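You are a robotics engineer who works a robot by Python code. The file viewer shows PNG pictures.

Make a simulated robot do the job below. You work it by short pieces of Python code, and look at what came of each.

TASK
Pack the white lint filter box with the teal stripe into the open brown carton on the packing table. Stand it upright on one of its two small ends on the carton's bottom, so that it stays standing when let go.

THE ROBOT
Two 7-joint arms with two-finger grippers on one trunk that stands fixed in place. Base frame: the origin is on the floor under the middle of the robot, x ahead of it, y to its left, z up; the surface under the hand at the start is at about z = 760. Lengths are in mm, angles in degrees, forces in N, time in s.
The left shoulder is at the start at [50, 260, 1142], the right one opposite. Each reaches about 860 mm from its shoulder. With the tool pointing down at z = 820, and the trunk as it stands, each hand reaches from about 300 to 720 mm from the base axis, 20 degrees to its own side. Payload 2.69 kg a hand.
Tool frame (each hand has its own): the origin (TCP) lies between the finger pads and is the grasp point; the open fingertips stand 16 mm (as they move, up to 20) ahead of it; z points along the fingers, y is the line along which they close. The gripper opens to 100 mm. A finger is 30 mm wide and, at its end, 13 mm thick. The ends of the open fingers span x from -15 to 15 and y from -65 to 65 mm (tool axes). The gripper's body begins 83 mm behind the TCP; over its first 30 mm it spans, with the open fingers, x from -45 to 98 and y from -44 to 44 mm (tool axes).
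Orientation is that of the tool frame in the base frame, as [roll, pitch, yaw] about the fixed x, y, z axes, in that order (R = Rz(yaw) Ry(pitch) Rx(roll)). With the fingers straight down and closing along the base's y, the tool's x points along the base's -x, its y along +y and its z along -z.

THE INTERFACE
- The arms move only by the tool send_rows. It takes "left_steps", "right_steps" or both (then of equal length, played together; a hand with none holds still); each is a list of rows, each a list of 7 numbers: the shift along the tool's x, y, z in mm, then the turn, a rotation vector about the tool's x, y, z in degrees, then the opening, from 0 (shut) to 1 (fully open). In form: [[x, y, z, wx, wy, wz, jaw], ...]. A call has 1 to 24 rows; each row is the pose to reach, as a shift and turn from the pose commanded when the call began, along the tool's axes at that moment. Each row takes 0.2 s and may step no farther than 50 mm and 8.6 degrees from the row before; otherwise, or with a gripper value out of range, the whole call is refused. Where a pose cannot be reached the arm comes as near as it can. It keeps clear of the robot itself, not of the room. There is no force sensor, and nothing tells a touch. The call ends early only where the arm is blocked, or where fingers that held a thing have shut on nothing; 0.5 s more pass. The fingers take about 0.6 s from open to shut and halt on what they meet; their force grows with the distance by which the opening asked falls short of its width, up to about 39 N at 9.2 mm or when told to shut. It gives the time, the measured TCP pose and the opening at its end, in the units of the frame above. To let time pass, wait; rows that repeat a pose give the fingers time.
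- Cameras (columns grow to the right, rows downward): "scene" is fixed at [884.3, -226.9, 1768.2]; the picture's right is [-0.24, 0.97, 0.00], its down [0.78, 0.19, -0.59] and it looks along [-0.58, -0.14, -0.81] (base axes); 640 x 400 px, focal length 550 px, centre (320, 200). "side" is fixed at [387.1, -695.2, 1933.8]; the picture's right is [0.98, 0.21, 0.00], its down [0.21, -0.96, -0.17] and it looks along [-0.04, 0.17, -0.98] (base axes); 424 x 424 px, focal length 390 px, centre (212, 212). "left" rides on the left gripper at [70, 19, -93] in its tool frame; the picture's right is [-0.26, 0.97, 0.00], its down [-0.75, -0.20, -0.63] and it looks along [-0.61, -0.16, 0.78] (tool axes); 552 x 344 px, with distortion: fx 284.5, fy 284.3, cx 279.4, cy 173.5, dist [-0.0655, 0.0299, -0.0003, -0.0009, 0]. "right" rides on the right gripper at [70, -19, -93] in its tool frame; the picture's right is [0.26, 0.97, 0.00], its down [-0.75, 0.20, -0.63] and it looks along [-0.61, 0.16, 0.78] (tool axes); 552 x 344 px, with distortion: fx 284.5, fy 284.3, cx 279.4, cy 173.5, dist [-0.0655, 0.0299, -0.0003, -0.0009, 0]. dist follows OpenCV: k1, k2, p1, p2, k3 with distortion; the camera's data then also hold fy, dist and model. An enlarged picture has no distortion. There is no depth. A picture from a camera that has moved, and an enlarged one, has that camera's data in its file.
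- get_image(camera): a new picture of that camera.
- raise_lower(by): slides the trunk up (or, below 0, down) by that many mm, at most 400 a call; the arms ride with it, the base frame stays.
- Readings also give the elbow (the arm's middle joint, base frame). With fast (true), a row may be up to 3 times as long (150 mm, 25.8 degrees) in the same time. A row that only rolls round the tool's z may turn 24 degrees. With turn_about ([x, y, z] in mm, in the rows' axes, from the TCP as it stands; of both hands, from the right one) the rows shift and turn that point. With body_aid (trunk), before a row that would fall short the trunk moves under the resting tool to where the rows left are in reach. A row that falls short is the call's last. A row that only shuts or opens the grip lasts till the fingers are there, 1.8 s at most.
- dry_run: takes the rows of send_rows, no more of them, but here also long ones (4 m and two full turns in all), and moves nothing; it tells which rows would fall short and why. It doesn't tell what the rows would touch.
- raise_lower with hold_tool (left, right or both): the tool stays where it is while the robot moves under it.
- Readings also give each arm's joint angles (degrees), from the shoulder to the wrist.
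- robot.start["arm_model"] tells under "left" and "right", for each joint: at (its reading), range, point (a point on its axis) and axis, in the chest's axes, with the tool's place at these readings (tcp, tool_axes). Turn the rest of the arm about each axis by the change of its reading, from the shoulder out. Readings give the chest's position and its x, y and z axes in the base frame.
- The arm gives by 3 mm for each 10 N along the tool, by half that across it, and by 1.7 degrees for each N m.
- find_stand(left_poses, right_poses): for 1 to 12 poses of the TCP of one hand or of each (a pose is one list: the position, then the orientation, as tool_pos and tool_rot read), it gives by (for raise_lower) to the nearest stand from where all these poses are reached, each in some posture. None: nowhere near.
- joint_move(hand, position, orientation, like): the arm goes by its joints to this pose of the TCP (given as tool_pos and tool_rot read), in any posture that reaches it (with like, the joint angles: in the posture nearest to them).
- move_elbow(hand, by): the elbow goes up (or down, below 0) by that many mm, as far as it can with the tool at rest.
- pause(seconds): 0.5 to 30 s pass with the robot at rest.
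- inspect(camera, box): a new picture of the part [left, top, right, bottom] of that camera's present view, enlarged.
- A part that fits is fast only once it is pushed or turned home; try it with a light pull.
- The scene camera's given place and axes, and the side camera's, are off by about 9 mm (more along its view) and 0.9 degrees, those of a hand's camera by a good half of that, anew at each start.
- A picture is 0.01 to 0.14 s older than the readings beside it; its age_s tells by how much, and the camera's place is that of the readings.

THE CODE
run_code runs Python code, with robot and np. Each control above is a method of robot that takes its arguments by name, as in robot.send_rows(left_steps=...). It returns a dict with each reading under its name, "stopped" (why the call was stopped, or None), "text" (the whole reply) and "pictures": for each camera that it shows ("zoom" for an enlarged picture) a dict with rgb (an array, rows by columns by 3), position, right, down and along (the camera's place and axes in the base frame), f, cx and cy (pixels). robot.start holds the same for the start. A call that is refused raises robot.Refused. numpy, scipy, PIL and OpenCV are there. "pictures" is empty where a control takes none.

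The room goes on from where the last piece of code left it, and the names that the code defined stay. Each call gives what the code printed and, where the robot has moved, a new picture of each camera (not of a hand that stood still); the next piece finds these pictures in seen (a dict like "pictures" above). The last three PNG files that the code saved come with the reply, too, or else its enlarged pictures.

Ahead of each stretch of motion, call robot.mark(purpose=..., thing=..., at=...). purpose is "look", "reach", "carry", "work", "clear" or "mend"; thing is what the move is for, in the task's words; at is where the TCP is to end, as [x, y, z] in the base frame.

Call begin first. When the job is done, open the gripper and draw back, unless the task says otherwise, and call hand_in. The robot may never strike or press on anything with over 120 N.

Request:
begin()

```text
The code runs in /workdir/runs/start0.
clock: 0.0
left_tool_pos: [375.3, -27.6, 1219.6]
left_tool_rot: [179.9, -0.1, 180.0]
left_finger_gap: 100.0
left_joint angles: [118.3, 4.6, -73.6, 81.7, -63.0, 110.5, -93.8]
left_elbow: [338.2, 265.4, 1306.0]
right_tool_pos: [307.4, -320.8, 1159.0]
right_tool_rot: [179.7, 0.0, -179.9]
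right_finger_gap: 100.0
right_joint angles: [123.3, 70.2, -81.8, 123.1, -56.3, 115.2, -118.6]
right_elbow: [156.7, -565.3, 1215.6]
trunk travel left (down, up): [-200.0, 122.0]
chest position: [-0.3, -0.4, 1141.6]
chest axes: [[1.0, 0.0, 0.0], [0.0, 1.0, 0.0], [0.0, 0.0, 1.0]]
at 0 s; pictures: scene, right, left, side
```

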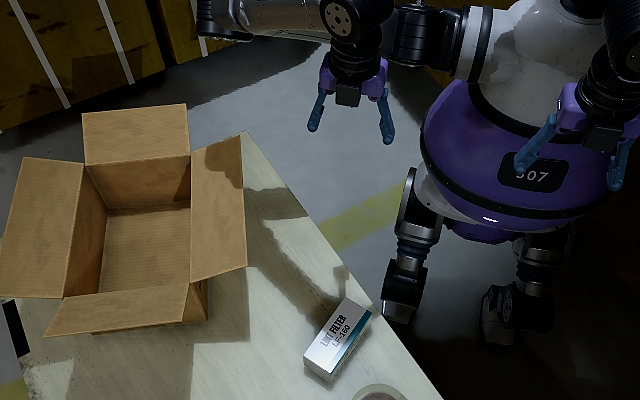

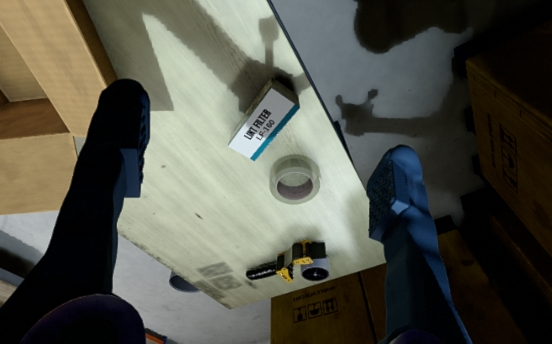

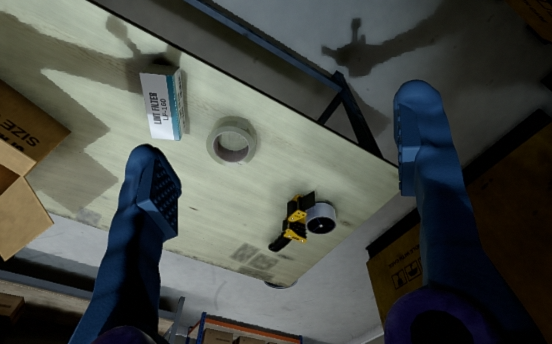

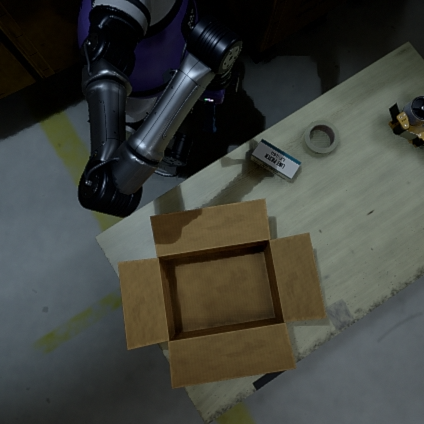

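```python
from PIL import Image
import json
s=robot.start
print(s.keys())
print(json.dumps(s['arm_model'],default=lambda o:np.array(o).tolist()))
for k,p in s['pictures'].items():
    print(k,{a:(b if a!='rgb' else b.shape) for a,b in p.items()})
P0=s['pictures']
z1=robot.inspect(camera='scene',box=[280,285,400,395])['pictures']['zoom']
z2=robot.inspect(camera='side',box=[240,125,315,195])['pictures']['zoom']
z3=robot.inspect(camera='right',box=[215,70,315,170])['pictures']['zoom']
for z in (z1,z2,z3): print({a:(b if a!='rgb' else b.shape) for a,b in z.items()})
```

```text
dict_keys(['stopped', 'text', 'clock', 'left_tool_pos', 'left_tool_rot', 'left_finger_gap', 'left_joint angles', 'left_elbow', 'right_tool_pos', 'right_tool_rot', 'right_finger_gap', 'right_joint angles', 'right_elbow', 'trunk travel left (down, up)', 'chest position', 'chest axes', 'pictures', 'arm_model'])
{"left": {"at": [118.26, 4.58, -73.62, 81.69, -62.96, 110.47, -93.75], "range": [[-66.0, 170.0], [-23.0, 147.0], [-147.0, 147.0], [2.0, 144.0], [-164.0, 164.0], [-115.0, 115.0], [-172.0, 172.0]], "point": [[50.0, 191.4, 0.0], [50.0, 260.0, 0.0], [136.9, 267.9, 46.7], [338.4, 267.2, 161.4], [362.3, 175.9, 205.8], [375.7, -27.5, 281.9], [375.7, -27.5, 226.9]], "axis": [[0.0, -1.0, 0.0], [-0.4735, 0.0, 0.8808], [-0.878, -0.0799, -0.4719], [0.4741, -0.2811, -0.8344], [-0.0616, 0.9348, -0.3499], [0.9978, 0.0657, -0.0001], [0.0001, 0.0002, 1.0]], "slides": [false, false, false, false, false, false, false], "tcp": [375.7, -27.6, 76.9], "tool_axes": [[-1.0, -0.0003, 0.0001], [-0.0003, 1.0, -0.0002], [-0.0001, -0.0002, -1.0]]}, "right": {"at": [123.28, 70.22, -81.76, 123.07, -56.3, 115.16, -118.55], "range": [[-66.0, 170.0], [-23.0, 147.0], [-147.0, 147.0], [2.0, 144.0], [-164.0, 164.0], [-115.0, 115.0],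 [-172.0, 172.0]], "point": [[50.0, -191.4, 0.0], [50.0, -260.0, 0.0], [78.0, -353.2, 18.4], [157.4, -563.8, 73.9], [214.0, -494.6, 127.7], [308.0, -321.8, 220.7], [307.9, -321.6, 165.7]], "axis": [[0.0, -1.0, 0.0], [0.5488, 0.0, -0.836], [0.2829, -0.941, 0.1857], [-0.6559, -0.0485, 0.7533], [0.432, 0.7942, 0.4274], [-0.8789, 0.477, 0.0021], [-0.0007, 0.0031, -1.0]], "slides": [false, false, false, false, false, false, false], "tcp": [307.8, -321.2, 15.7], "tool_axes": [[-1.0, -0.0011, 0.0007], [-0.0011, 1.0, 0.0031], [-0.0007, 0.0031, -1.0]]}}
scene {'position': array([ 884.3, -226.9, 1768.2]), 'right': array([-0.2365,  0.9716,  0.    ]), 'down': array([ 0.7821,  0.1903, -0.5933]), 'along': array([-0.5765, -0.1403, -0.805 ]), 'f': 549.5, 'cx': 320.0, 'cy': 200.0, 'age_s': 0.035, 'rgb': (400, 640, 3)}
right {'position': array([ 237.8, -339.8, 1250. ]), 'right': array([-0.258 ,  0.9662,  0.0042]), 'down': array([0.751 , 0.1978, 0.63  ]), 'along': array([ 0.6078,  0.1657, -0.7767]), 'f': 284.5, 'cx': 279.4, 'cy': 173.5, 'fy': 284.3, 'dist': array([-0.0655,  0.0299, -0.0003, -0.0009,  0.    ]), 'model': 'radial', 'age_s': 0.021, 'rgb': (344, 552, 3)}
left {'position': array([ 304.7,   -9.2, 1312.6]), 'right': array([ 0.2587,  0.9659, -0.0015]), 'down': array([ 0.7502, -0.1999,  0.6303]), 'along': array([ 0.6086, -0.1641, -0.7764]), 'f': 284.5, 'cx': 279.4, 'cy': 173.5, 'fy': 284.3, 'dist': array([-0.0655,  0.0299, -0.0003, -0.0009,  0.    ]), 'model': 'radial', 'age_s': 0.036, 'rgb': (344, 552, 3)}
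side {'position': array([ 387.1, -695.2, 1933.8]), 'right': array([0.9769, 0.2136, 0.    ]), 'down': array([ 0.2104, -0.9619, -0.1746]), 'along': array([-0.0373,  0.1705, -0.9846]), 'f': 390.4, 'cx': 212.0, 'cy': 212.0, 'age_s': 0.042, 'rgb': (424, 424, 3)}
{'position': array([ 884.3, -226.9, 1768.2]), 'right': array([-0.2365,  0.9716,  0.    ]), 'down': array([ 0.7821,  0.1903, -0.5933]), 'along': array([-0.5765, -0.1403, -0.805 ]), 'f': 1998.2, 'cx': 247.3, 'cy': -309.1, 'age_s': 0.035, 'rgb': (400, 640, 3)}
{'position': array([ 387.1, -695.2, 1933.8]), 'right': array([0.9769, 0.2136, 0.    ]), 'down': array([ 0.2104, -0.9619, -0.1746]), 'along': array([-0.0373,  0.1705, -0.9846]), 'f': 2207.2, 'cx': -158.3, 'cy': 506.0, 'age_s': 0.042, 'rgb': (424, 424, 3)}
{'position': array([ 237.8, -339.8, 1250. ]), 'right': array([-0.258 ,  0.9662,  0.0042]), 'down': array([0.751 , 0.1978, 0.63  ]), 'along': array([ 0.6078,  0.1657, -0.7767]), 'f': 974.8, 'cx': 325.6, 'cy': 358.4, 'age_s': 0.021, 'rgb': (347, 552, 3)}
at 0 s; pictures: 002_zoom.png, 003_zoom.png, 004_zoom.png
```

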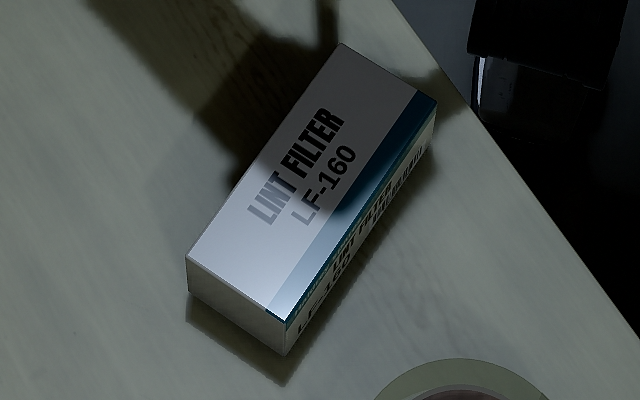

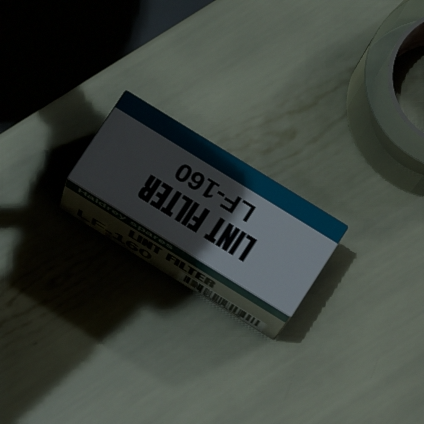

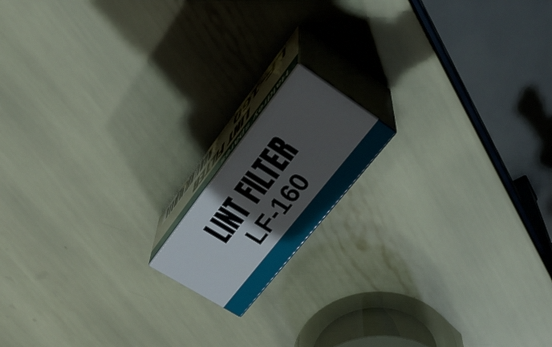

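```python
import cv2
def save(p,name,scale=2,gamma=0.6):
    im=(255*(p['rgb']/255.)**gamma).astype(np.uint8)
    im=cv2.resize(im,None,fx=scale,fy=scale,interpolation=cv2.INTER_CUBIC)
    Image.fromarray(im).save(name)
z4=robot.inspect(camera='left',box=[115,55,205,150])['pictures']['zoom']
z5=robot.inspect(camera='side',box=[110,180,335,400])['pictures']['zoom']
z6=robot.inspect(camera='scene',box=[0,95,260,345])['pictures']['zoom']
for z in (z4,z5,z6): print({a:(b if a!='rgb' else b.shape) for a,b in z.items()})
save(z4,'a4.png');save(z5,'a5.png');save(z6,'a6.png')
```

```text
{'position': array([ 304.7,   -9.2, 1312.6]), 'right': array([ 0.2587,  0.9659, -0.0015]), 'down': array([ 0.7502, -0.1999,  0.6303]), 'along': array([ 0.6086, -0.1641, -0.7764]), 'f': 1006.8, 'cx': 706.2, 'cy': 430.2, 'age_s': 0.036, 'rgb': (347, 552, 3)}
{'position': array([ 387.1, -695.2, 1933.8]), 'right': array([0.9769, 0.2136, 0.    ]), 'down': array([ 0.2104, -0.9619, -0.1746]), 'along': array([-0.0373,  0.1705, -0.9846]), 'f': 735.7, 'cx': 192.2, 'cy': 65.0, 'age_s': 0.042, 'rgb': (424, 424, 3)}
{'position': array([ 884.3, -226.9, 1768.2]), 'right': array([-0.2365,  0.9716,  0.    ]), 'down': array([ 0.7821,  0.1903, -0.5933]), 'along': array([-0.5765, -0.1403, -0.805 ]), 'f': 879.2, 'cx': 512.0, 'cy': 168.0, 'age_s': 0.035, 'rgb': (400, 640, 3)}
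at 0 s; pictures: a4.png, a5.png, a6.png
```

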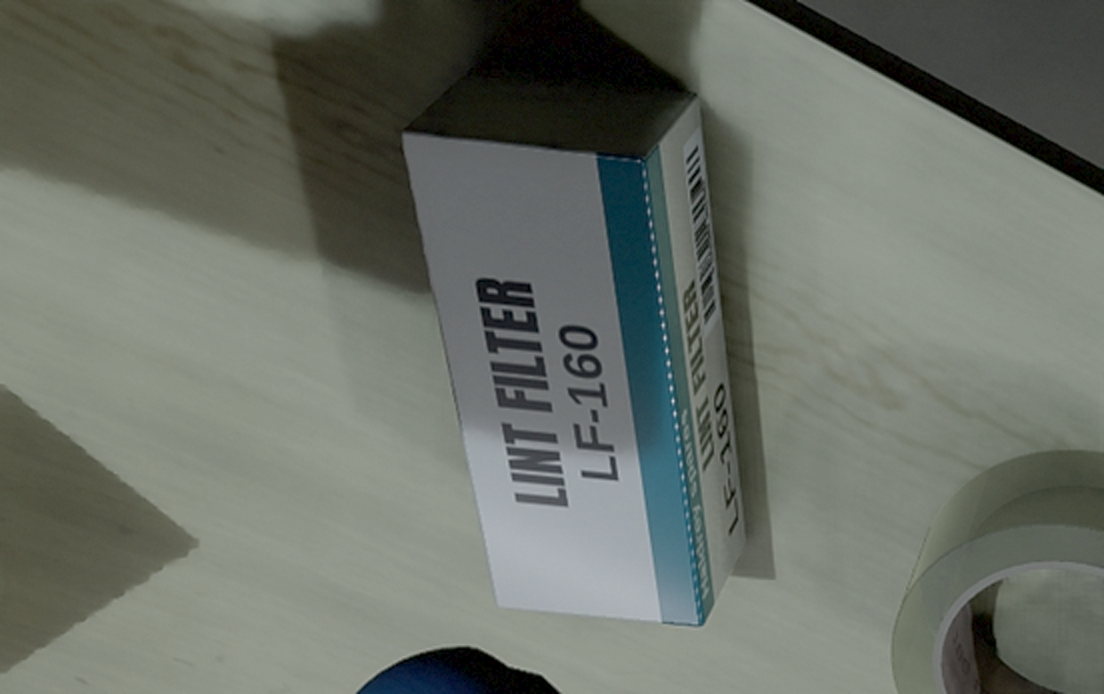

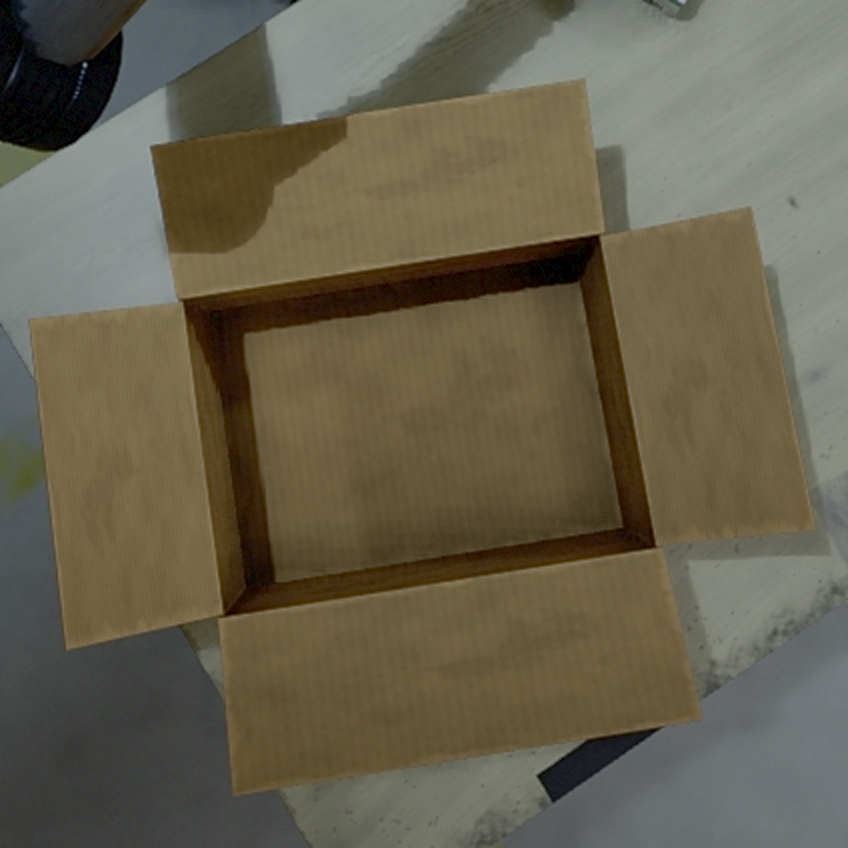

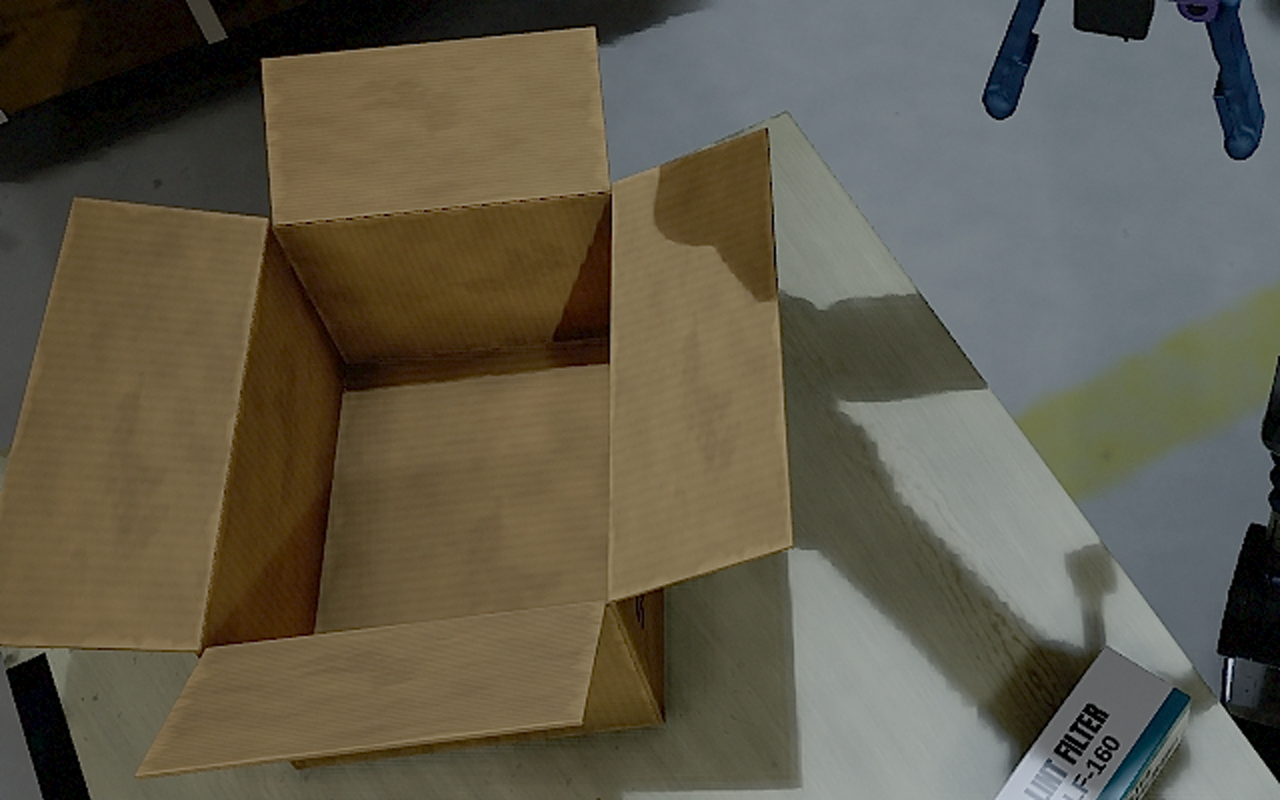

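```python
from scipy.spatial.transform import Rotation as Rot
from scipy.optimize import least_squares
np.set_printoptions(precision=2,suppress=True,linewidth=150)
def ray(p,uv):
    if 'dist' in p:
        K=np.array([[p['f'],0,p['cx']],[0,p['fy'],p['cy']],[0,0,1.]])
        x,y=cv2.undistortPoints(np.array([[uv]],float),K,np.array(p['dist']))[0,0]
    else: x,y=(uv[0]-p['cx'])/p['f'],(uv[1]-p['cy'])/p['f']
    d=x*p['right']+y*p['down']+p['along']
    return np.array(p['position']),d/np.linalg.norm(d)
def tri(obs):
    A=np.zeros((3,3));b=np.zeros(3);rs=[ray(p,uv) for p,uv in obs]
    for o,d in rs:
        M=np.eye(3)-np.outer(d,d);A+=M;b+=M@o
    X=np.linalg.solve(A,b)
    return X,np.array([np.linalg.norm(np.cross(X-o,d)) for o,d in rs])
def onz(p,uv,z):
    o,d=ray(p,uv);return o+d*(z-o[2])/d[2]
def proj(p,X):
    v=np.atleast_2d(X)-p['position']
    x=v@p['right']/(v@p['along']);y=v@p['down']/(v@p['along'])
    if 'dist' in p:
        k1,k2,p1,p2,k3=p['dist'];r2=x*x+y*y;f=1+k1*r2+k2*r2*r2
        x,y=x*f+2*p1*x*y+p2*(r2+2*x*x),y*f+p1*(r2+2*y*y)+2*p2*x*y
    return np.c_[x*p['f']+p['cx'],y*p.get('fy',p['f'])+p['cy']]
h=lambda u,v:(u/2,v/2)
obs={'A':[(z1,(341,43)),(z2,(67,179)),(z3,(299,63)),(z4,h(402,131))],
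'B':[(z1,(437,102)),(z2,(126,90)),(z3,(396,132)),(z4,h(645,159))],
'C':[(z1,(285,322)),(z2,(349,227)),(z3,(241,317)),(z4,h(702,626))],
'D':[(z1,(186,257)),(z2,(290,317)),(z3,(149,264)),(z4,h(498,606))],
'Ab':[(z2,(60,207)),(z3,(298,25)),(z4,h(472,70))],
'Cb':[(z1,(285,357)),(z4,h(745,545))],
'Db':[(z1,(188,292)),(z2,(274,338))],
'r1':[(z5,h(183,300)),(z6,h(611,190))],
'r2':[(z5,h(601,235)),(z6,h(608,601))],
'r3':[(z5,h(657,547)),(z6,h(202,650))],
'r4':[(z5,h(222,615)),(z6,h(272,225))],
'f1a':[(z5,h(151,146)),(z6,h(768,128))],
'f1b':[(z5,h(584,79)),(z6,h(792,546))],
'f2a':[(z5,h(751,207)),(z6,h(582,724))],
'f2b':[(z5,h(815,528)),(z6,h(136,776))],
'f3b':[(z5,h(234,796)),(z6,h(75,198))],
'f4a':[(z5,h(66,650)),(z6,h(262,59))],
'f4b':[(z5,h(29,319)),(z6,h(595,27))],
'b4':[(z5,h(246,587)),(z6,h(346,364))],
}
T={}
for k,o in obs.items():
    T[k],e=tri(o);print(k,T[k],e)
for a,b in ['AB','BC','CD','DA']: print(a,b,np.linalg.norm(T[a]-T[b]))
```

```text
A [ 414.46 -299.05  807.64] [8.92 9.75 4.47 5.54]
B [ 436.11 -243.86  807.64] [9.3  9.16 5.05 5.12]
C [ 565.96 -294.71  808.38] [9.17 9.06 4.77 5.55]
D [ 544.65 -349.74  807.31] [8.89 8.75 5.1  5.57]
Ab [ 417.66 -302.55  752.75] [7.82 1.85 7.12]
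Cb [ 560.95 -289.34  763.5 ] [4.43 4.43]
Db [ 548.61 -346.21  765.99] [7.13 7.13]
r1 [ 235.55 -660.05  925.24] [6.47 6.47]
r2 [ 506.59 -555.15  920.13] [6.07 6.07]
r3 [ 583.15 -753.21  919.05] [4.74 4.74]
r4 [ 309.98 -856.25  923.11] [5.36 5.36]
f1a [ 195.3  -565.18  963.41] [7.52 7.52]
f1b [ 470.88 -458.44  958.6 ] [6.06 6.06]
f2a [ 594.04 -523.08  969.82] [5.37 5.37]
f2b [ 668.69 -717.63  971.78] [4.24 4.24]
f3b [ 345.28 -953.19  962.52] [5.14 5.14]
f4a [ 224.05 -888.3   977.35] [5.46 5.46]
f4b [ 148.92 -694.71  977.56] [6.48 6.48]
b4 [ 311.62 -856.07  774.84] [6.28 6.28]
A B 59.28702661078662
B C 139.4510193676947
C D 59.02886731136383
D A 139.71151998697923
at 0 s; pictures: none, as the robot has not moved
```

```python
z7=robot.inspect(camera='scene',box=[290,40,410,155])['pictures']['zoom']
z8=robot.inspect(camera='scene',box=[500,70,640,200])['pictures']['zoom']
z9=robot.inspect(camera='right',box=[0,0,300,230])['pictures']['zoom']
save(z7,'a7.png');save(z8,'a8.png');save(z9,'a9.png')
def pose(r,hand='right'):
    return np.array(r[hand+'_tool_pos'],float),Rot.from_euler('xyz',r[hand+'_tool_rot'],degrees=True).as_matrix()
for hand,z in (('right',z7),('left',z8)):
    p,R=pose(s,hand)
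    print(hand,2*proj(z,p+np.array([[0,-57,16],[0,57,16],[0,-50,0],[0,50,0]])@R.T))
```

```text
right [[386.28 628.23]
 [889.14 715.11]
 [416.01 583.06]
 [863.94 659.57]]
left [[ 512.23  632.84]
 [1065.61  731.54]
 [ 567.63  591.  ]
 [1062.42  678.2 ]]
at 0 s; pictures: a7.png, a8.png, a9.png
```

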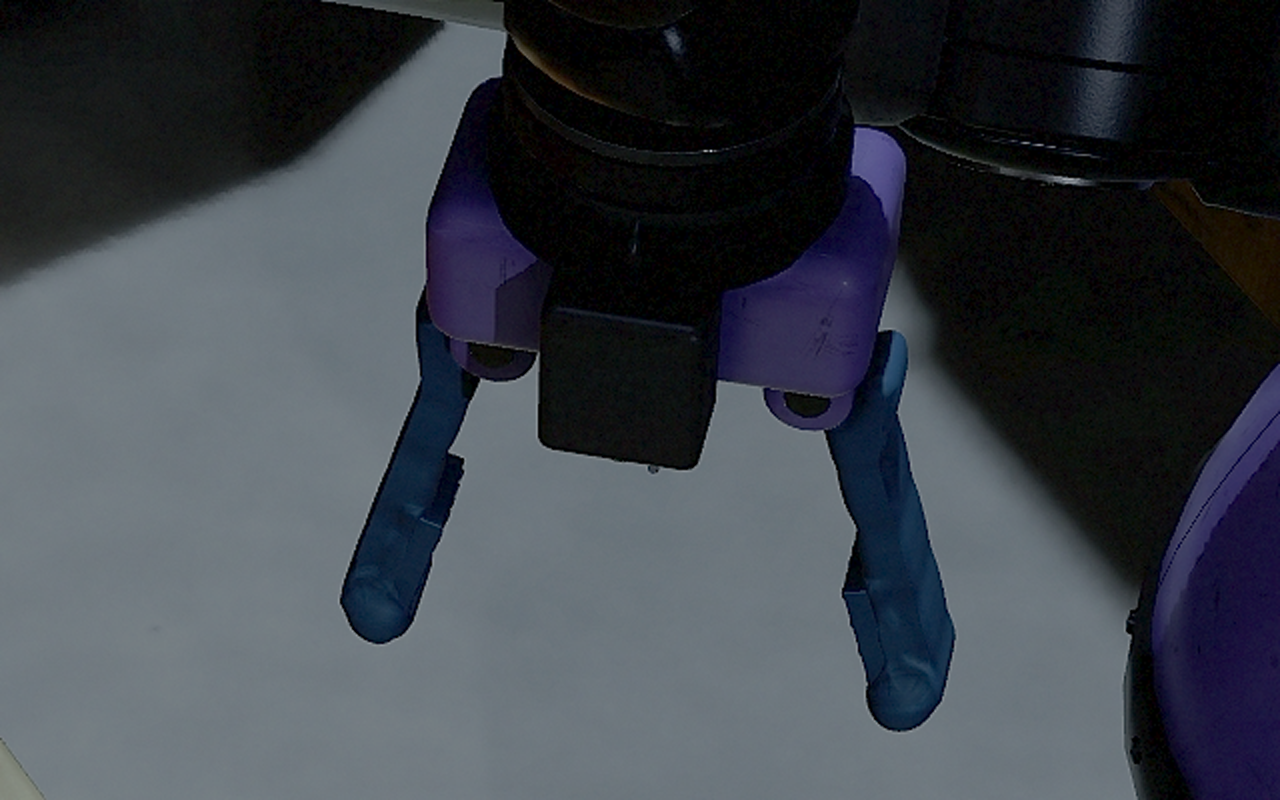

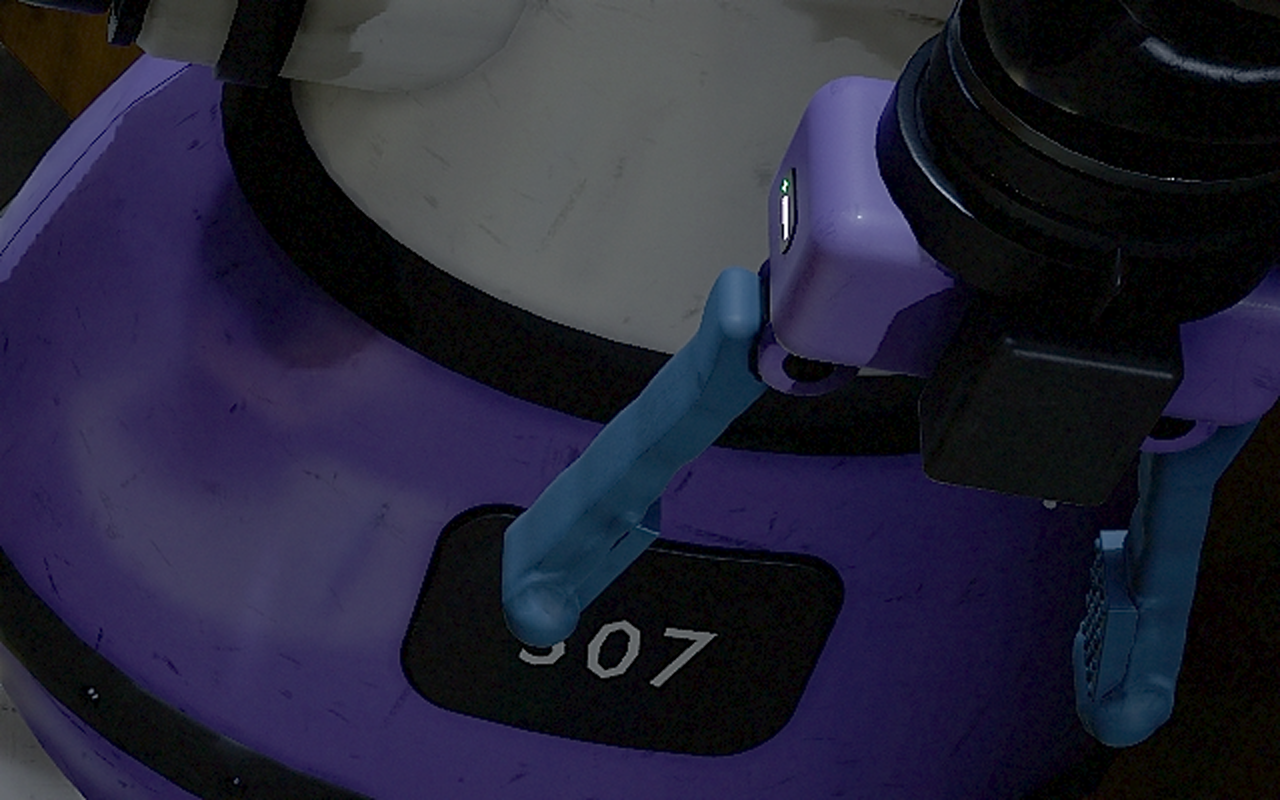

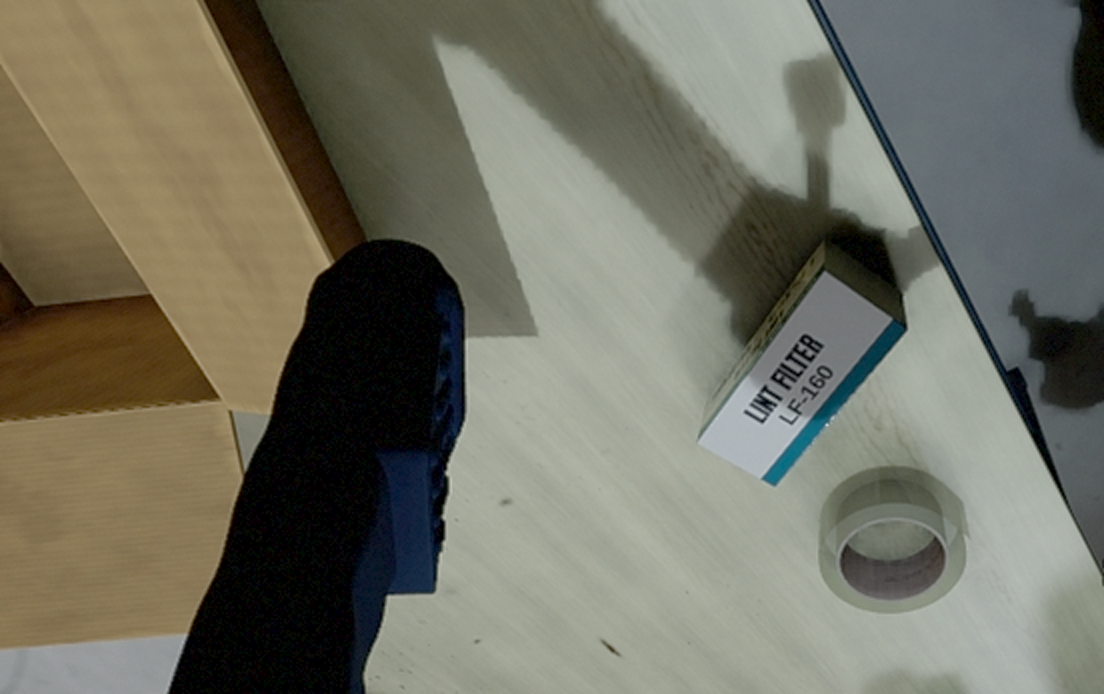

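```python
camof={id(z1):'scene',id(z6):'scene',id(z7):'scene',id(z8):'scene',id(z2):'side',id(z5):'side',id(z3):'right',id(z9):'right',id(z4):'left'}
for k in P0: camof[id(P0[k])]=k
names=['scene','side','right','left']
def corr(p,c):
    # c: shift and rotvec(deg) in the camera's own axes
    B=np.c_[p['right'],p['down'],p['along']]
    U,_,Vt=np.linalg.svd(B);B=U@Vt
    B2=B@Rot.from_rotvec(c[3:],degrees=True).as_matrix()
    q=dict(p);q['position']=p['position']+B@c[:3];q['right'],q['down'],q['along']=B2.T
    return q
obs['Bb']=[(z4,h(696,94))]
obs['r2'].append((z9,h(221,401)))
obs['spot']=[(z5,h(793,202)),(z9,h(505,502))]
obs['spot2']=[(P0['side'],(370.5,212.5)),(z9,h(609,647))]
obs['shc']=[(z5,h(624,146)),(z9,h(538,335)),(z6,h(801,787)),(z4,h(200,543))]
obs['tc']=[(P0['side'],(96,237.5)),(z6,h(787,111))]
def boxpts(b):
    x,y,yaw,L,W,H,zt=b
    u=np.array([np.cos(np.radians(yaw)),np.sin(np.radians(yaw)),0]);v=np.array([-u[1],u[0],0]);c=np.array([x,y,zt])
    d={}
    for k,(a,bb) in dict(A=(-1,-1),B=(-1,1),C=(1,1),D=(1,-1)).items():
        d[k+'b']=c+a*L/2*u+bb*W/2*v;d[k]=d[k+'b']+[0,0,H]
    return d
free=[k for k in obs if k[0] not in 'ABCD']
pr,Rr=pose(s,'right');pl,Rl=pose(s,'left')
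known=[(z7,h(378,612),pr+Rr@[0,-57,9]),(z7,h(902,700),pr+Rr@[0,57,9]),(z8,h(542,612),pl+Rl@[0,-57,9]),(z8,h(1120,712),pl+Rl@[0,57,9])]
def res(x):
    C={n:x[6*i:6*i+6] for i,n in enumerate(names)}
    pts=boxpts(x[24:31])
    for i,k in enumerate(free): pts[k]=x[31+3*i:34+3*i]
    cache={}
    def cp(p):
        if id(p) not in cache: cache[id(p)]=corr(p,C[camof[id(p)]])
        return cache[id(p)]
    r=[]
    for k,o in obs.items():
        for p,uv in o: r+=list((proj(cp(p),pts[k])[0]-uv)/1.0)
    for p,uv,X in known: r+=list((proj(cp(p),X)[0]-uv)/10.)
    for n in names:
        sg=np.array([5,5,8,.55,.55,.55])*(1 if n in('scene','side') else .6)
        r+=list(C[n]/sg)
    for k in('spot','spot2','shc','tc'): r.append((pts[k][2]-x[30])/.5)
    r.append((x[30]-760)/5)
    r+=list((pts['b4']-pts['r4'])[:2]/3)
    return np.array(r)
x0=np.r_[np.zeros(24),490,-297,-21,140,59,47,760,np.concatenate([tri(obs[k])[0] for k in free])]
sol=least_squares(res,x0,loss='soft_l1')
x=sol.x;print(sol.cost,len(sol.fun),np.abs(sol.fun).max())
CC={n:x[6*i:6*i+6] for i,n in enumerate(names)};print(CC)
bx=x[24:31];print('box',bx, np.sqrt(np.diag(np.linalg.inv(sol.jac.T@sol.jac)))[24:31])
F={k:x[31+3*i:34+3*i] for i,k in enumerate(free)}
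for k in F: print(k,F[k])
sd=corr(P0['side'],CC['side'])
print('edge',onz(sd,(96,237.5),bx[6]),onz(sd,(409,42),bx[6]),'tape',onz(sd,(321.5,136),bx[6]+48),onz(sd,(304,136),bx[6]+48))
```

```text
15.724617912687808 157 2.260016186444659
{'scene': array([-0.57, -2.18,  6.96, -0.06, -0.24,  0.49]), 'side': array([-1.14, -2.59, -9.47,  0.17, -0.66,  0.39]), 'right': array([ 2.96, -1.2 , -1.17,  0.04,  0.4 ,  0.02]), 'left': array([ 0.62,  0.87, -1.11, -0.01,  0.1 , -0.27])}
box [ 485.91 -296.26  -21.23  139.32   59.04   48.11  761.95] [2.65 2.65 0.26 0.96 0.48 0.78 3.93]
r1 [ 223.05 -662.96  918.96]
r2 [ 498.05 -558.25  918.34]
r3 [ 574.12 -757.49  916.44]
r4 [ 297.31 -861.85  917.08]
f1a [ 183.05 -566.6   957.45]
f1b [ 463.01 -460.16  956.1 ]
f2a [ 586.54 -525.56  968.41]
f2b [ 660.5  -721.42  970.52]
f3b [ 332.62 -959.89  957.01]
f4a [ 209.71 -894.39  970.52]
f4b [ 134.67 -697.75  970.58]
b4 [ 297.91 -862.41  767.06]
spot [ 661.6  -478.81  761.96]
spot2 [ 801.35 -390.92  761.95]
shc [ 518.47 -460.13  761.8 ]
tc [  -5.57 -639.31  761.97]
edge [  -2.96 -639.84  761.95] [846.08 205.72 761.95] tape [ 606.49 -198.53  809.95] [ 554.45 -209.39  809.95]
at 0 s; pictures: none, as the robot has not moved
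```

```python
AM=s['arm_model']['right']
def fk(q,chest=np.array(s['chest position'])):
    R=np.eye(3);t=np.zeros(3);pts=[]
    for i in range(7):
        p=np.array(AM['point'][i]);a=np.array(AM['axis'][i]);a=a/np.linalg.norm(a)
        pts.append(R@p+t+chest)
        Ri=Rot.from_rotvec(a*np.radians(q[i]-AM['at'][i])).as_matrix()
        t=t+R@(p-Ri@p);R=R@Ri
    return R@np.array(AM['tcp'])+t+chest,R@np.array(AM['tool_axes']).T,np.array(pts)
ez=np.array([0,0,1.])
def dirn(y): return np.array([np.cos(np.radians(y)),np.sin(np.radians(y)),0])
def grasp(b,al,d=35):
    u=dirn(b[2]);v=np.cross(ez,u);a=np.radians(al)
    z=np.sin(a)*u-np.cos(a)*ez
    return np.array([b[0],b[1],b[6]+b[5]/2+1])-(b[3]/2-d)*u,np.c_[np.cross(v,z),v,z]
def place(c,ny,al,d=35):
    n=dirn(ny);v=np.cross(ez,n);a=np.radians(al)
    z=-np.sin(a)*ez-np.cos(a)*n
    return np.array([c[0],c[1],766+139.3-d]),np.c_[np.cross(v,z),v,z]
def rel(p0,R0,p,R,j):
    return [*map(float,R0.T@(p-p0)),*map(float,Rot.from_matrix(R0.T@R).as_rotvec(degrees=True)),float(j)]
pg,Rg=grasp(bx,55);pp,Rp=place((385,-705),21,55)
wp=[(pg-90*Rg[:,2],Rg,1),(pg,Rg,1),(pg+[0,0,150],Rg,.5),(pp+[0,0,230],Rp,.5),(pp,Rp,.5)]
r=robot.dry_run(right_steps=[rel(pr,Rr,*w) for w in wp])
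print(r)
```

```text
{'stopped': None, 'text': 'right hand would fall short: row 1, 2, 3, 4, 5 (row 1: joint 4 at its end (1 is at the shoulder); short by 215.0 mm and 38.0 degrees; another posture of the arm reaches the last pose; with body_aid the robot looks for a place from which the rows are in reach)', 'right hand would fall short': 'row 1, 2, 3, 4, 5 (row 1: joint 4 at its end (1 is at the shoulder); short by 215.0 mm and 38.0 degrees; another posture of the arm reaches the last pose; with body_aid the robot looks for a place from which the rows are in reach)', 'pictures': {}}
at 0 s; pictures: scene, side
```

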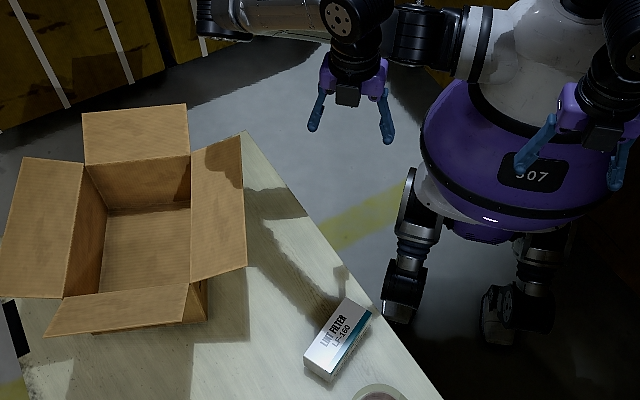

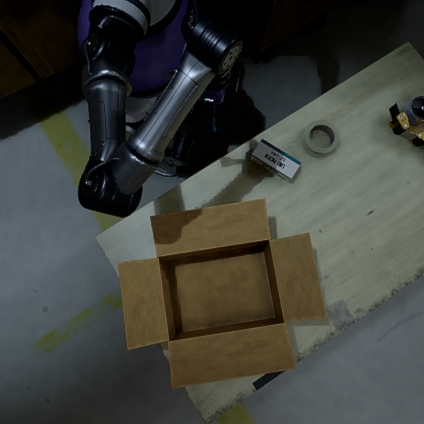

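```python
RNG=np.array(AM['range'])
def err(q,p,R):
    pp_,RR,_=fk(q);return np.r_[p-pp_,200*Rot.from_matrix(R@RR.T).as_rotvec()]
def ik(q,p,R):
    q=np.array(q,float)
    for it in range(30):
        e=err(q,p,R)
        if np.linalg.norm(e)<.05:break
        J=np.array([(e-err(q+np.eye(7)[i]*.01,p,R))/.01 for i in range(7)]).T
        dq=J.T@np.linalg.solve(J@J.T+.01*np.eye(6),e)
        q+=dq*min(1,10/np.abs(dq).max())
    return q
def family(q,p,R,n=14,st=8):
    out=[]
    for sg in(1,-1):
        qq=q.copy();prev=None;o=[]
        for k in range(n):
            e=err(qq,p,R);J=np.array([(e-err(qq+np.eye(7)[i]*.01,p,R))/.01 for i in range(7)]).T
            nv=np.linalg.svd(J)[2][-1]
            if prev is None: nv=nv*sg*np.sign(fk(qq+nv)[2][3][2]-fk(qq)[2][3][2])
            elif nv@prev<0: nv=-nv
            prev=nv;qq=ik(qq+nv*st,p,R);o.append(qq)
        out=o[::-1]+[q] if sg==1 else out+o
    return out
def bez(P,t):
    P=[np.array(p,float) for p in P]
    while len(P)>1:P=[(1-t)*a+t*b for a,b in zip(P,P[1:])]
    return P[0]
def slerp(R0,R1,t): return R0@Rot.from_rotvec(t*Rot.from_matrix(R0.T@R1).as_rotvec()).as_matrix()
def sim(q,path,show=1):
    for i,(p,R) in enumerate(path):
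        q=ik(q,p,R);pts=fk(q)[2]
        if show and (i%show==0 or i==len(path)-1):print(i,p.round(),q.round(),'el',pts[3].round(),'wr',pts[5].round(),'LIM' if ((q<RNG[:,0])|(q>RNG[:,1])).any() else '')
    return q
q0=np.array(s['right_joint angles'])
u=dirn(bx[2])
ppre=pg+[0,0,75]-25*u
path=[(bez([pr,pr+[110,20,-90],ppre+[0,0,120],ppre],t),slerp(Rr,Rg,t)) for t in np.linspace(0,1,13)[1:]]+[(pg,Rg)]
qg=sim(q0,path)
print(robot.dry_run(right_steps=[rel(pr,Rr,*w,1) for w in path])['text'])
for q in family(qg,pg,Rg,6,12):print(q.round(),fk(q)[2][3].round())
for ny in(21,-69,-159,111):
    pp,Rp=place((385,-705),ny,55)
    p2=[(bez([pg,pg+[0,0,300],pp+[60,250,300],pp+[0,0,200]],t),slerp(Rg,Rp,t)) for t in np.linspace(0,1,17)[1:]]+[(pp+[0,0,100],Rp),(pp,Rp)]
    print(ny);qp=sim(qg,p2,3)
```

```text
0 [ 333. -316. 1137.] [ 121.   70.  -83.  125.  -64.  110. -118.] el [ 163. -563. 1212.] wr [ 317. -313. 1341.] 
1 [ 355. -310. 1114.] [ 118.   69.  -85.  127.  -71.  105. -117.] el [ 167. -562. 1207.] wr [ 323. -304. 1316.] 
2 [ 373. -305. 1092.] [ 116.   69.  -87.  129.  -79.  101. -115.] el [ 172. -562. 1202.] wr [ 325. -295. 1291.] 
3 [ 388. -300. 1069.] [ 113.   69.  -89.  132.  -87.   97. -111.] el [ 176. -561. 1196.] wr [ 325. -285. 1263.] 
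4 [ 400. -295. 1045.] [ 110.   68.  -92.  134.  -95.   93. -107.] el [ 182. -560. 1190.] wr [ 323. -275. 1234.] 
5 [ 410. -290. 1022.] [ 107.   67.  -95.  137. -105.   90. -101.] el [ 189. -558. 1183.] wr [ 319. -265. 1203.] 
6 [ 417. -286.  997.] [ 104.   66.  -98.  139. -115.   88.  -95.] el [ 197. -554. 1175.] wr [ 313. -255. 1171.] 
7 [ 423. -282.  972.] [ 100.   65. -102.  141. -126.   88.  -88.] el [ 208. -550. 1165.] wr [ 306. -246. 1137.] 
8 [ 427. -279.  946.] [  95.   62. -106.  141. -138.   88.  -81.] el [ 220. -544. 1151.] wr [ 298. -237. 1100.] 
9 [ 429. -277.  919.] [  90.   60. -110.  141. -150.   90.  -75.] el [ 233. -535. 1135.] wr [ 290. -228. 1062.] 
10 [ 430. -275.  891.] [  85.   56. -114.  139. -161.   93.  -68.] el [ 246. -525. 1115.] wr [ 282. -221. 1022.] 
11 [ 430. -275.  862.] [  79.   53. -117.  136. -172.   95.  -62.] el [ 257. -513. 1093.] wr [ 274. -214.  980.] LIM
12 [ 454. -284.  787.] [  73.   49. -121.  123. -179.   87.  -58.] el [ 264. -499. 1064.] wr [ 297. -223.  905.] LIM
right hand would fall short: row 13 (row 13: joint 3, 5 at its end (1 is at the shoulder); short by 50.0 mm and 0.0 degrees; another posture of the arm reaches the last pose; with body_aid the robot looks for a place from which the rows are in reach)
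[ 101.   20. -160.  123. -162.   81.  -20.] [ 360. -367. 1184.]
[  98.   27. -155.  123. -165.   83.  -27.] [ 348. -400. 1167.]
[  95.   33. -149.  123. -168.   85.  -34.] [ 334. -429. 1147.]
[  90.   38. -143.  123. -171.   86.  -40.] [ 317. -454. 1126.]
[  85.   43. -136.  123. -173.   87.  -47.] [ 300. -473. 1105.]
[  79.   46. -128.  123. -176.   87.  -52.] [ 282. -488. 1084.]
[  73.   49. -121.  123. -179.   87.  -58.] [ 264. -499. 1064.]
[  66.   51. -113.  123. -181.   87.  -63.] [ 247. -507. 1045.]
[  59.   53. -105.  123. -183.   87.  -67.] [ 231. -512. 1026.]
[  52.   54.  -96.  123. -185.   87.  -72.] [ 214. -515. 1009.]
[  45.   54.  -88.  123. -187.   87.  -76.] [ 198. -515.  992.]
[  37.   53.  -80.  123. -189.   86.  -80.] [ 181. -514.  975.]
[  30.   52.  -72.  123. -191.   85.  -85.] [ 164. -510.  957.]
21
0 [ 453. -286.  841.] [  81.   55. -118.  130. -166.   85.  -67.] el [ 252. -519. 1102.] wr [ 307. -230.  974.] LIM
3 [ 451. -314.  972.] [ 105.   66. -106.  133. -121.   84. -101.] el [ 197. -555. 1175.] wr [ 346. -273. 1143.] 
6 [ 445. -374. 1059.] [ 117.   70. -100.  118.  -93.   96. -132.] el [ 168. -564. 1197.] wr [ 391. -342. 1254.] 
9 [ 433. -462. 1104.] [ 121.   70.  -99.   99.  -84.  112. -159.] el [ 162. -565. 1205.] wr [ 436. -432. 1307.] 
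12 [ 414. -573. 1107.] [ 121.   69. -104.   78.  -91.  125. -189.] el [ 167. -563. 1206.] wr [ 473. -540. 1300.] LIM
15 [ 385. -705. 1070.] [ 115.   65. -114.   49. -106.  122. -227.] el [ 197. -550. 1201.] wr [ 495. -663. 1238.] LIM
17 [ 385. -705.  870.] [  90.   64. -115.   49.  -95.   99. -217.] el [ 210. -549. 1133.] wr [ 495. -663. 1038.] LIM
-69
0 [ 453. -286.  841.] [  80.   54. -116.  130. -166.   87.  -62.] el [ 252. -518. 1096.] wr [ 308. -228.  973.] LIM
3 [ 451. -314.  972.] [  99.   67. -100.  133. -122.   85.  -77.] el [ 195. -557. 1161.] wr [ 345. -273. 1142.] 
6 [ 445. -374. 1059.] [109.  74. -90. 119. -92.  93. -93.] el [ 152. -573. 1177.] wr [ 381. -362. 1253.] 
9 [ 433. -462. 1104.] [ 113.   78.  -88.   98.  -77.  105. -105.] el [ 132. -579. 1177.] wr [ 411. -487. 1306.] 
12 [ 414. -573. 1107.] [ 112.   77.  -89.   69.  -73.  118. -119.] el [ 139. -577. 1178.] wr [ 428. -641. 1300.] LIM
15 [ 385. -705. 1070.] [ 108.   61.  -95.   12.  -84.  131. -154.] el [ 221. -538. 1194.] wr [ 409. -792. 1249.] LIM
17 [ 385. -705.  870.] [  75.   61.  -80.   12.  -76.  113. -159.] el [ 223. -539. 1099.] wr [ 413. -793. 1056.] 
-159
0 [ 453. -286.  841.] [  77.   54. -114.  130. -169.   90.  -56.] el [ 253. -515. 1087.] wr [ 304. -222.  966.] LIM
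3 [ 451. -314.  972.] [  90.   65.  -95.  137. -137.   93.  -49.] el [ 206. -551. 1140.] wr [ 323. -253. 1120.] 
6 [ 445. -374. 1059.] [  99.   77.  -82.  131. -112.   92.  -44.] el [ 142. -577. 1159.] wr [ 335. -330. 1226.] 
9 [ 433. -462. 1104.] [103.  88. -76. 119. -96.  90. -41.] el [  77. -590. 1153.] wr [ 333. -445. 1282.] 
12 [ 414. -573. 1107.] [103.  97. -76. 101. -84.  87. -41.] el [  27. -590. 1141.] wr [ 314. -588. 1285.] 
15 [ 385. -705. 1070.] [102.  99. -81.  73. -72.  85. -45.] el [  15. -589. 1138.] wr [ 275. -747. 1238.] 
17 [ 385. -705.  870.] [  94.  100. -112.   73.  -53.   53.  -64.] el [  12. -589. 1131.] wr [ 275. -747. 1038.] 
111
0 [ 453. -286.  841.] [  82.   54. -120.  131. -170.   86.  -71.] el [ 254. -518. 1103.] wr [ 301. -231.  966.] LIM
3 [ 451. -314.  972.] [ 109.   68. -116.  138. -135.   80. -117.] el [ 187. -559. 1180.] wr [ 318. -272. 1122.] 
6 [ 445. -374. 1059.] [ 125.   76. -110.  130. -108.   87. -167.] el [ 135. -576. 1193.] wr [ 339. -331. 1229.] 
9 [ 433. -462. 1104.] [ 132.   81. -108.  119. -100.   98. -210.] el [ 108. -583. 1185.] wr [ 355. -404. 1284.] LIM
12 [ 414. -573. 1107.] [ 134.   87. -109.  108. -109.  105. -253.] el [  80. -589. 1161.] wr [ 359. -492. 1287.] LIM
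15 [ 385. -705. 1070.] [ 132.   96. -111.   98. -124.   97. -296.] el [  43. -591. 1126.] wr [ 343. -595. 1238.] LIM
17 [ 385. -705.  870.] [ 119.   97. -133.   98. -132.   68. -277.] el [  32. -590. 1116.] wr [ 343. -595. 1038.] LIM
at 0 s; pictures: scene, side
```

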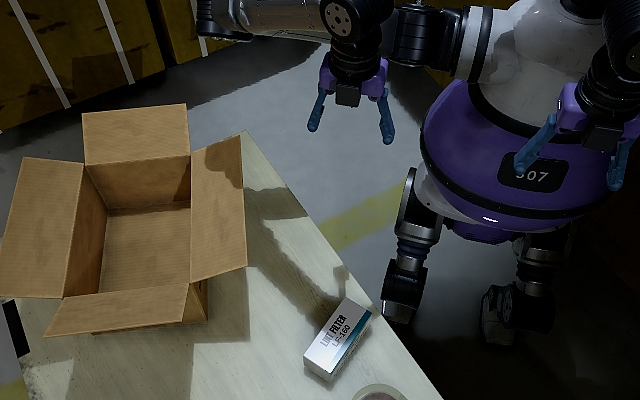

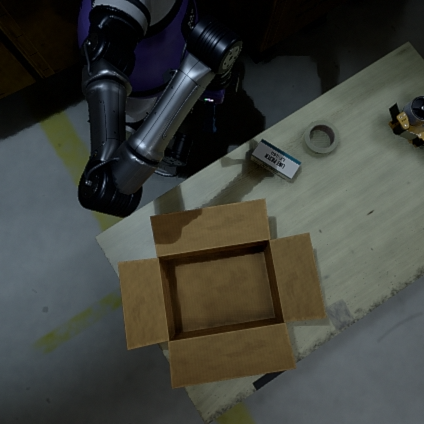

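```python
for dz in(0,60,120):
  for al in(35,40,45,50):
    pg,Rg=grasp(bx,al);q=ik(qg,pg-[0,0,dz],Rg)
    print('dz',dz,'al',al)
    for qq in family(q,pg-[0,0,dz],Rg,3,20):print('   ',qq.round(),(fk(qq)[2][3]+[0,0,dz]).round())
```

```text
dz 0 al 35
    [ 107.   34. -152.  122. -147.   59.  -43.] [ 322. -436. 1209.]
    [ 100.   43. -141.  122. -148.   65.  -54.] [ 300. -474. 1171.]
    [  91.   49. -129.  122. -150.   70.  -62.] [ 277. -500. 1132.]
    [  80.   54. -116.  122. -152.   74.  -70.] [ 255. -515. 1096.]
    [  68.   56. -102.  122. -154.   77.  -77.] [ 235. -523. 1062.]
    [  56.   57.  -88.  122. -156.   80.  -83.] [ 215. -525. 1031.]
    [  44.   55.  -74.  122. -159.   83.  -90.] [ 195. -521.  999.]
dz 0 al 40
    [ 105.   32. -153.  123. -153.   65.  -38.] [ 328. -429. 1200.]
    [  98.   41. -142.  123. -154.   70.  -49.] [ 305. -469. 1163.]
    [  89.   48. -130.  123. -156.   74.  -58.] [ 281. -496. 1124.]
    [  78.   53. -117.  123. -159.   77.  -66.] [ 257. -512. 1088.]
    [  66.   55. -103.  123. -161.   79.  -74.] [ 234. -521. 1056.]
    [  54.   56.  -89.  123. -164.   82.  -80.] [ 213. -523. 1024.]
    [  42.   55.  -75.  123. -166.   83.  -87.] [ 191. -520.  993.]
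dz 0 al 45
    [ 103.   31. -153.  124. -158.   71.  -34.] [ 335. -420. 1190.]
    [  96.   40. -143.  124. -160.   75.  -45.] [ 311. -463. 1154.]
    [  87.   47. -131.  124. -163.   78.  -55.] [ 285. -492. 1116.]
    [  76.   52. -118.  124. -166.   80.  -63.] [ 259. -509. 1081.]
    [  65.   55. -104.  124. -168.   82.  -71.] [ 235. -518. 1048.]
    [  53.   55.  -91.  124. -171.   83.  -78.] [ 211. -521. 1018.]
    [  40.   55.  -77.  124. -174.   84.  -85.] [ 187. -518.  987.]
dz 0 al 50
    [ 101.   29. -154.  124. -162.   77.  -30.] [ 342. -411. 1179.]
    [  94.   38. -144.  124. -165.   80.  -41.] [ 317. -455. 1144.]
    [  85.   46. -132.  124. -169.   82.  -51.] [ 289. -486. 1107.]
    [  74.   51. -119.  124. -172.   84.  -60.] [ 262. -505. 1072.]
    [  63.   54. -106.  124. -175.   85.  -68.] [ 235. -515. 1040.]
    [  51.   55.  -92.  124. -178.   85.  -75.] [ 210. -518. 1010.]
    [  39.   54.  -78.  124. -181.   85.  -83.] [ 184. -516.  981.]
dz 60 al 35
    [  99.   28. -154.  115. -153.   57.  -35.] [ 344. -409. 1228.]
    [  92.   37. -144.  115. -154.   62.  -47.] [ 319. -452. 1196.]
    [  84.   45. -132.  115. -156.   66.  -57.] [ 292. -481. 1161.]
    [  73.   49. -119.  115. -158.   69.  -65.] [ 265. -500. 1127.]
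    [  62.   52. -105.  115. -160.   72.  -73.] [ 240. -509. 1096.]
    [  51.   53.  -91.  115. -163.   75.  -80.] [ 215. -513. 1066.]
    [  39.   52.  -77.  115. -165.   77.  -88.] [ 189. -510. 1036.]
dz 60 al 40
    [  97.   27. -155.  115. -158.   63.  -31.] [ 348. -402. 1218.]
    [  90.   36. -144.  115. -160.   67.  -42.] [ 323. -446. 1186.]
    [  82.   44. -132.  115. -162.   70.  -52.] [ 295. -477. 1152.]
    [  72.   49. -119.  115. -165.   73.  -61.] [ 266. -496. 1119.]
    [  60.   52. -106.  115. -168.   75.  -70.] [ 239. -507. 1088.]
    [  49.   53.  -92.  115. -170.   76.  -77.] [ 212. -511. 1059.]
    [  37.   52.  -78.  115. -173.   77.  -85.] [ 185. -508. 1030.]
dz 60 al 45
    [  94.   25. -156.  115. -162.   69.  -27.] [ 352. -393. 1207.]
    [  88.   35. -145.  115. -165.   73.  -38.] [ 327. -439. 1176.]
    [  80.   42. -133.  115. -168.   75.  -49.] [ 297. -471. 1143.]
    [  70.   48. -120.  115. -172.   77.  -58.] [ 267. -492. 1111.]
    [  59.   51. -107.  115. -175.   78.  -66.] [ 238. -504. 1081.]
    [  47.   52.  -93.  115. -178.   78.  -74.] [ 210. -508. 1052.]
    [  36.   51.  -79.  115. -180.   78.  -82.] [ 182. -506. 1024.]
dz 60 al 50
    [  92.   23. -156.  115. -165.   76.  -24.] [ 356. -384. 1194.]
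    [  86.   33. -146.  115. -169.   78.  -35.] [ 331. -431. 1165.]
    [  78.   41. -134.  115. -174.   80.  -46.] [ 300. -465. 1133.]
    [  68.   46. -121.  115. -178.   80.  -55.] [ 269. -487. 1102.]
    [  57.   50. -108.  115. -181.   80.  -63.] [ 238. -499. 1073.]
    [  46.   51.  -94.  115. -185.   80.  -71.] [ 208. -504. 1045.]
    [  34.   51.  -80.  115. -188.   79.  -79.] [ 178. -503. 1018.]
dz 120 al 35
    [  90.   23. -157.  105. -158.   55.  -29.] [ 357. -382. 1243.]
    [  84.   32. -146.  105. -159.   59.  -41.] [ 332. -426. 1217.]
    [  77.   39. -134.  105. -161.   62.  -51.] [ 303. -459. 1187.]
    [  67.   45. -120.  105. -163.   65.  -61.] [ 273. -480. 1157.]
    [  57.   48. -106.  105. -166.   67.  -69.] [ 244. -492. 1127.]
    [  46.   49.  -92.  105. -168.   69.  -77.] [ 215. -496. 1099.]
    [  35.   48.  -78.  105. -171.   70.  -85.] [ 186. -494. 1072.]
dz 120 al 40
    [  88.   21. -157.  106. -161.   61.  -25.] [ 359. -374. 1232.]
    [  82.   31. -146.  106. -164.   64.  -36.] [ 334. -420. 1207.]
    [  75.   38. -134.  106. -167.   67.  -47.] [ 304. -454. 1178.]
    [  65.   44. -121.  106. -170.   69.  -57.] [ 273. -476. 1148.]
    [  55.   47. -107.  106. -173.   70.  -65.] [ 242. -489. 1120.]
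    [  44.   48.  -93.  106. -176.   71.  -74.] [ 212. -494. 1092.]
    [  33.   48.  -79.  106. -179.   71.  -82.] [ 181. -492. 1066.]
dz 120 al 45
    [  86.   20. -158.  105. -164.   67.  -21.] [ 360. -365. 1220.]
    [  80.   29. -147.  105. -168.   70.  -33.] [ 336. -413. 1196.]
    [  73.   37. -135.  105. -172.   72.  -44.] [ 305. -448. 1168.]
    [  64.   43. -122.  105. -176.   73.  -53.] [ 273. -471. 1139.]
    [  53.   46. -108.  105. -180.   73.  -62.] [ 241. -485. 1112.]
    [  42.   48.  -94.  105. -183.   73.  -70.] [ 209. -490. 1085.]
    [  31.   47.  -80.  105. -186.   72.  -78.] [ 177. -489. 1060.]
dz 120 al 50
    [  83.   18. -158.  104. -167.   73.  -19.] [ 361. -357. 1207.]
    [  78.   28. -147.  104. -172.   75.  -30.] [ 337. -405. 1184.]
    [  71.   36. -136.  104. -177.   76.  -41.] [ 306. -441. 1157.]
    [  62.   41. -123.  104. -182.   77.  -50.] [ 273. -466. 1130.]
    [  52.   45. -109.  104. -186.   76.  -59.] [ 240. -480. 1103.]
    [  41.   47.  -95.  104. -190.   75.  -67.] [ 206. -486. 1078.]
    [  30.   46.  -81.  104. -193.   73.  -75.] [ 173. -485. 1053.]
at 0 s; pictures: none, as the robot has not moved
```

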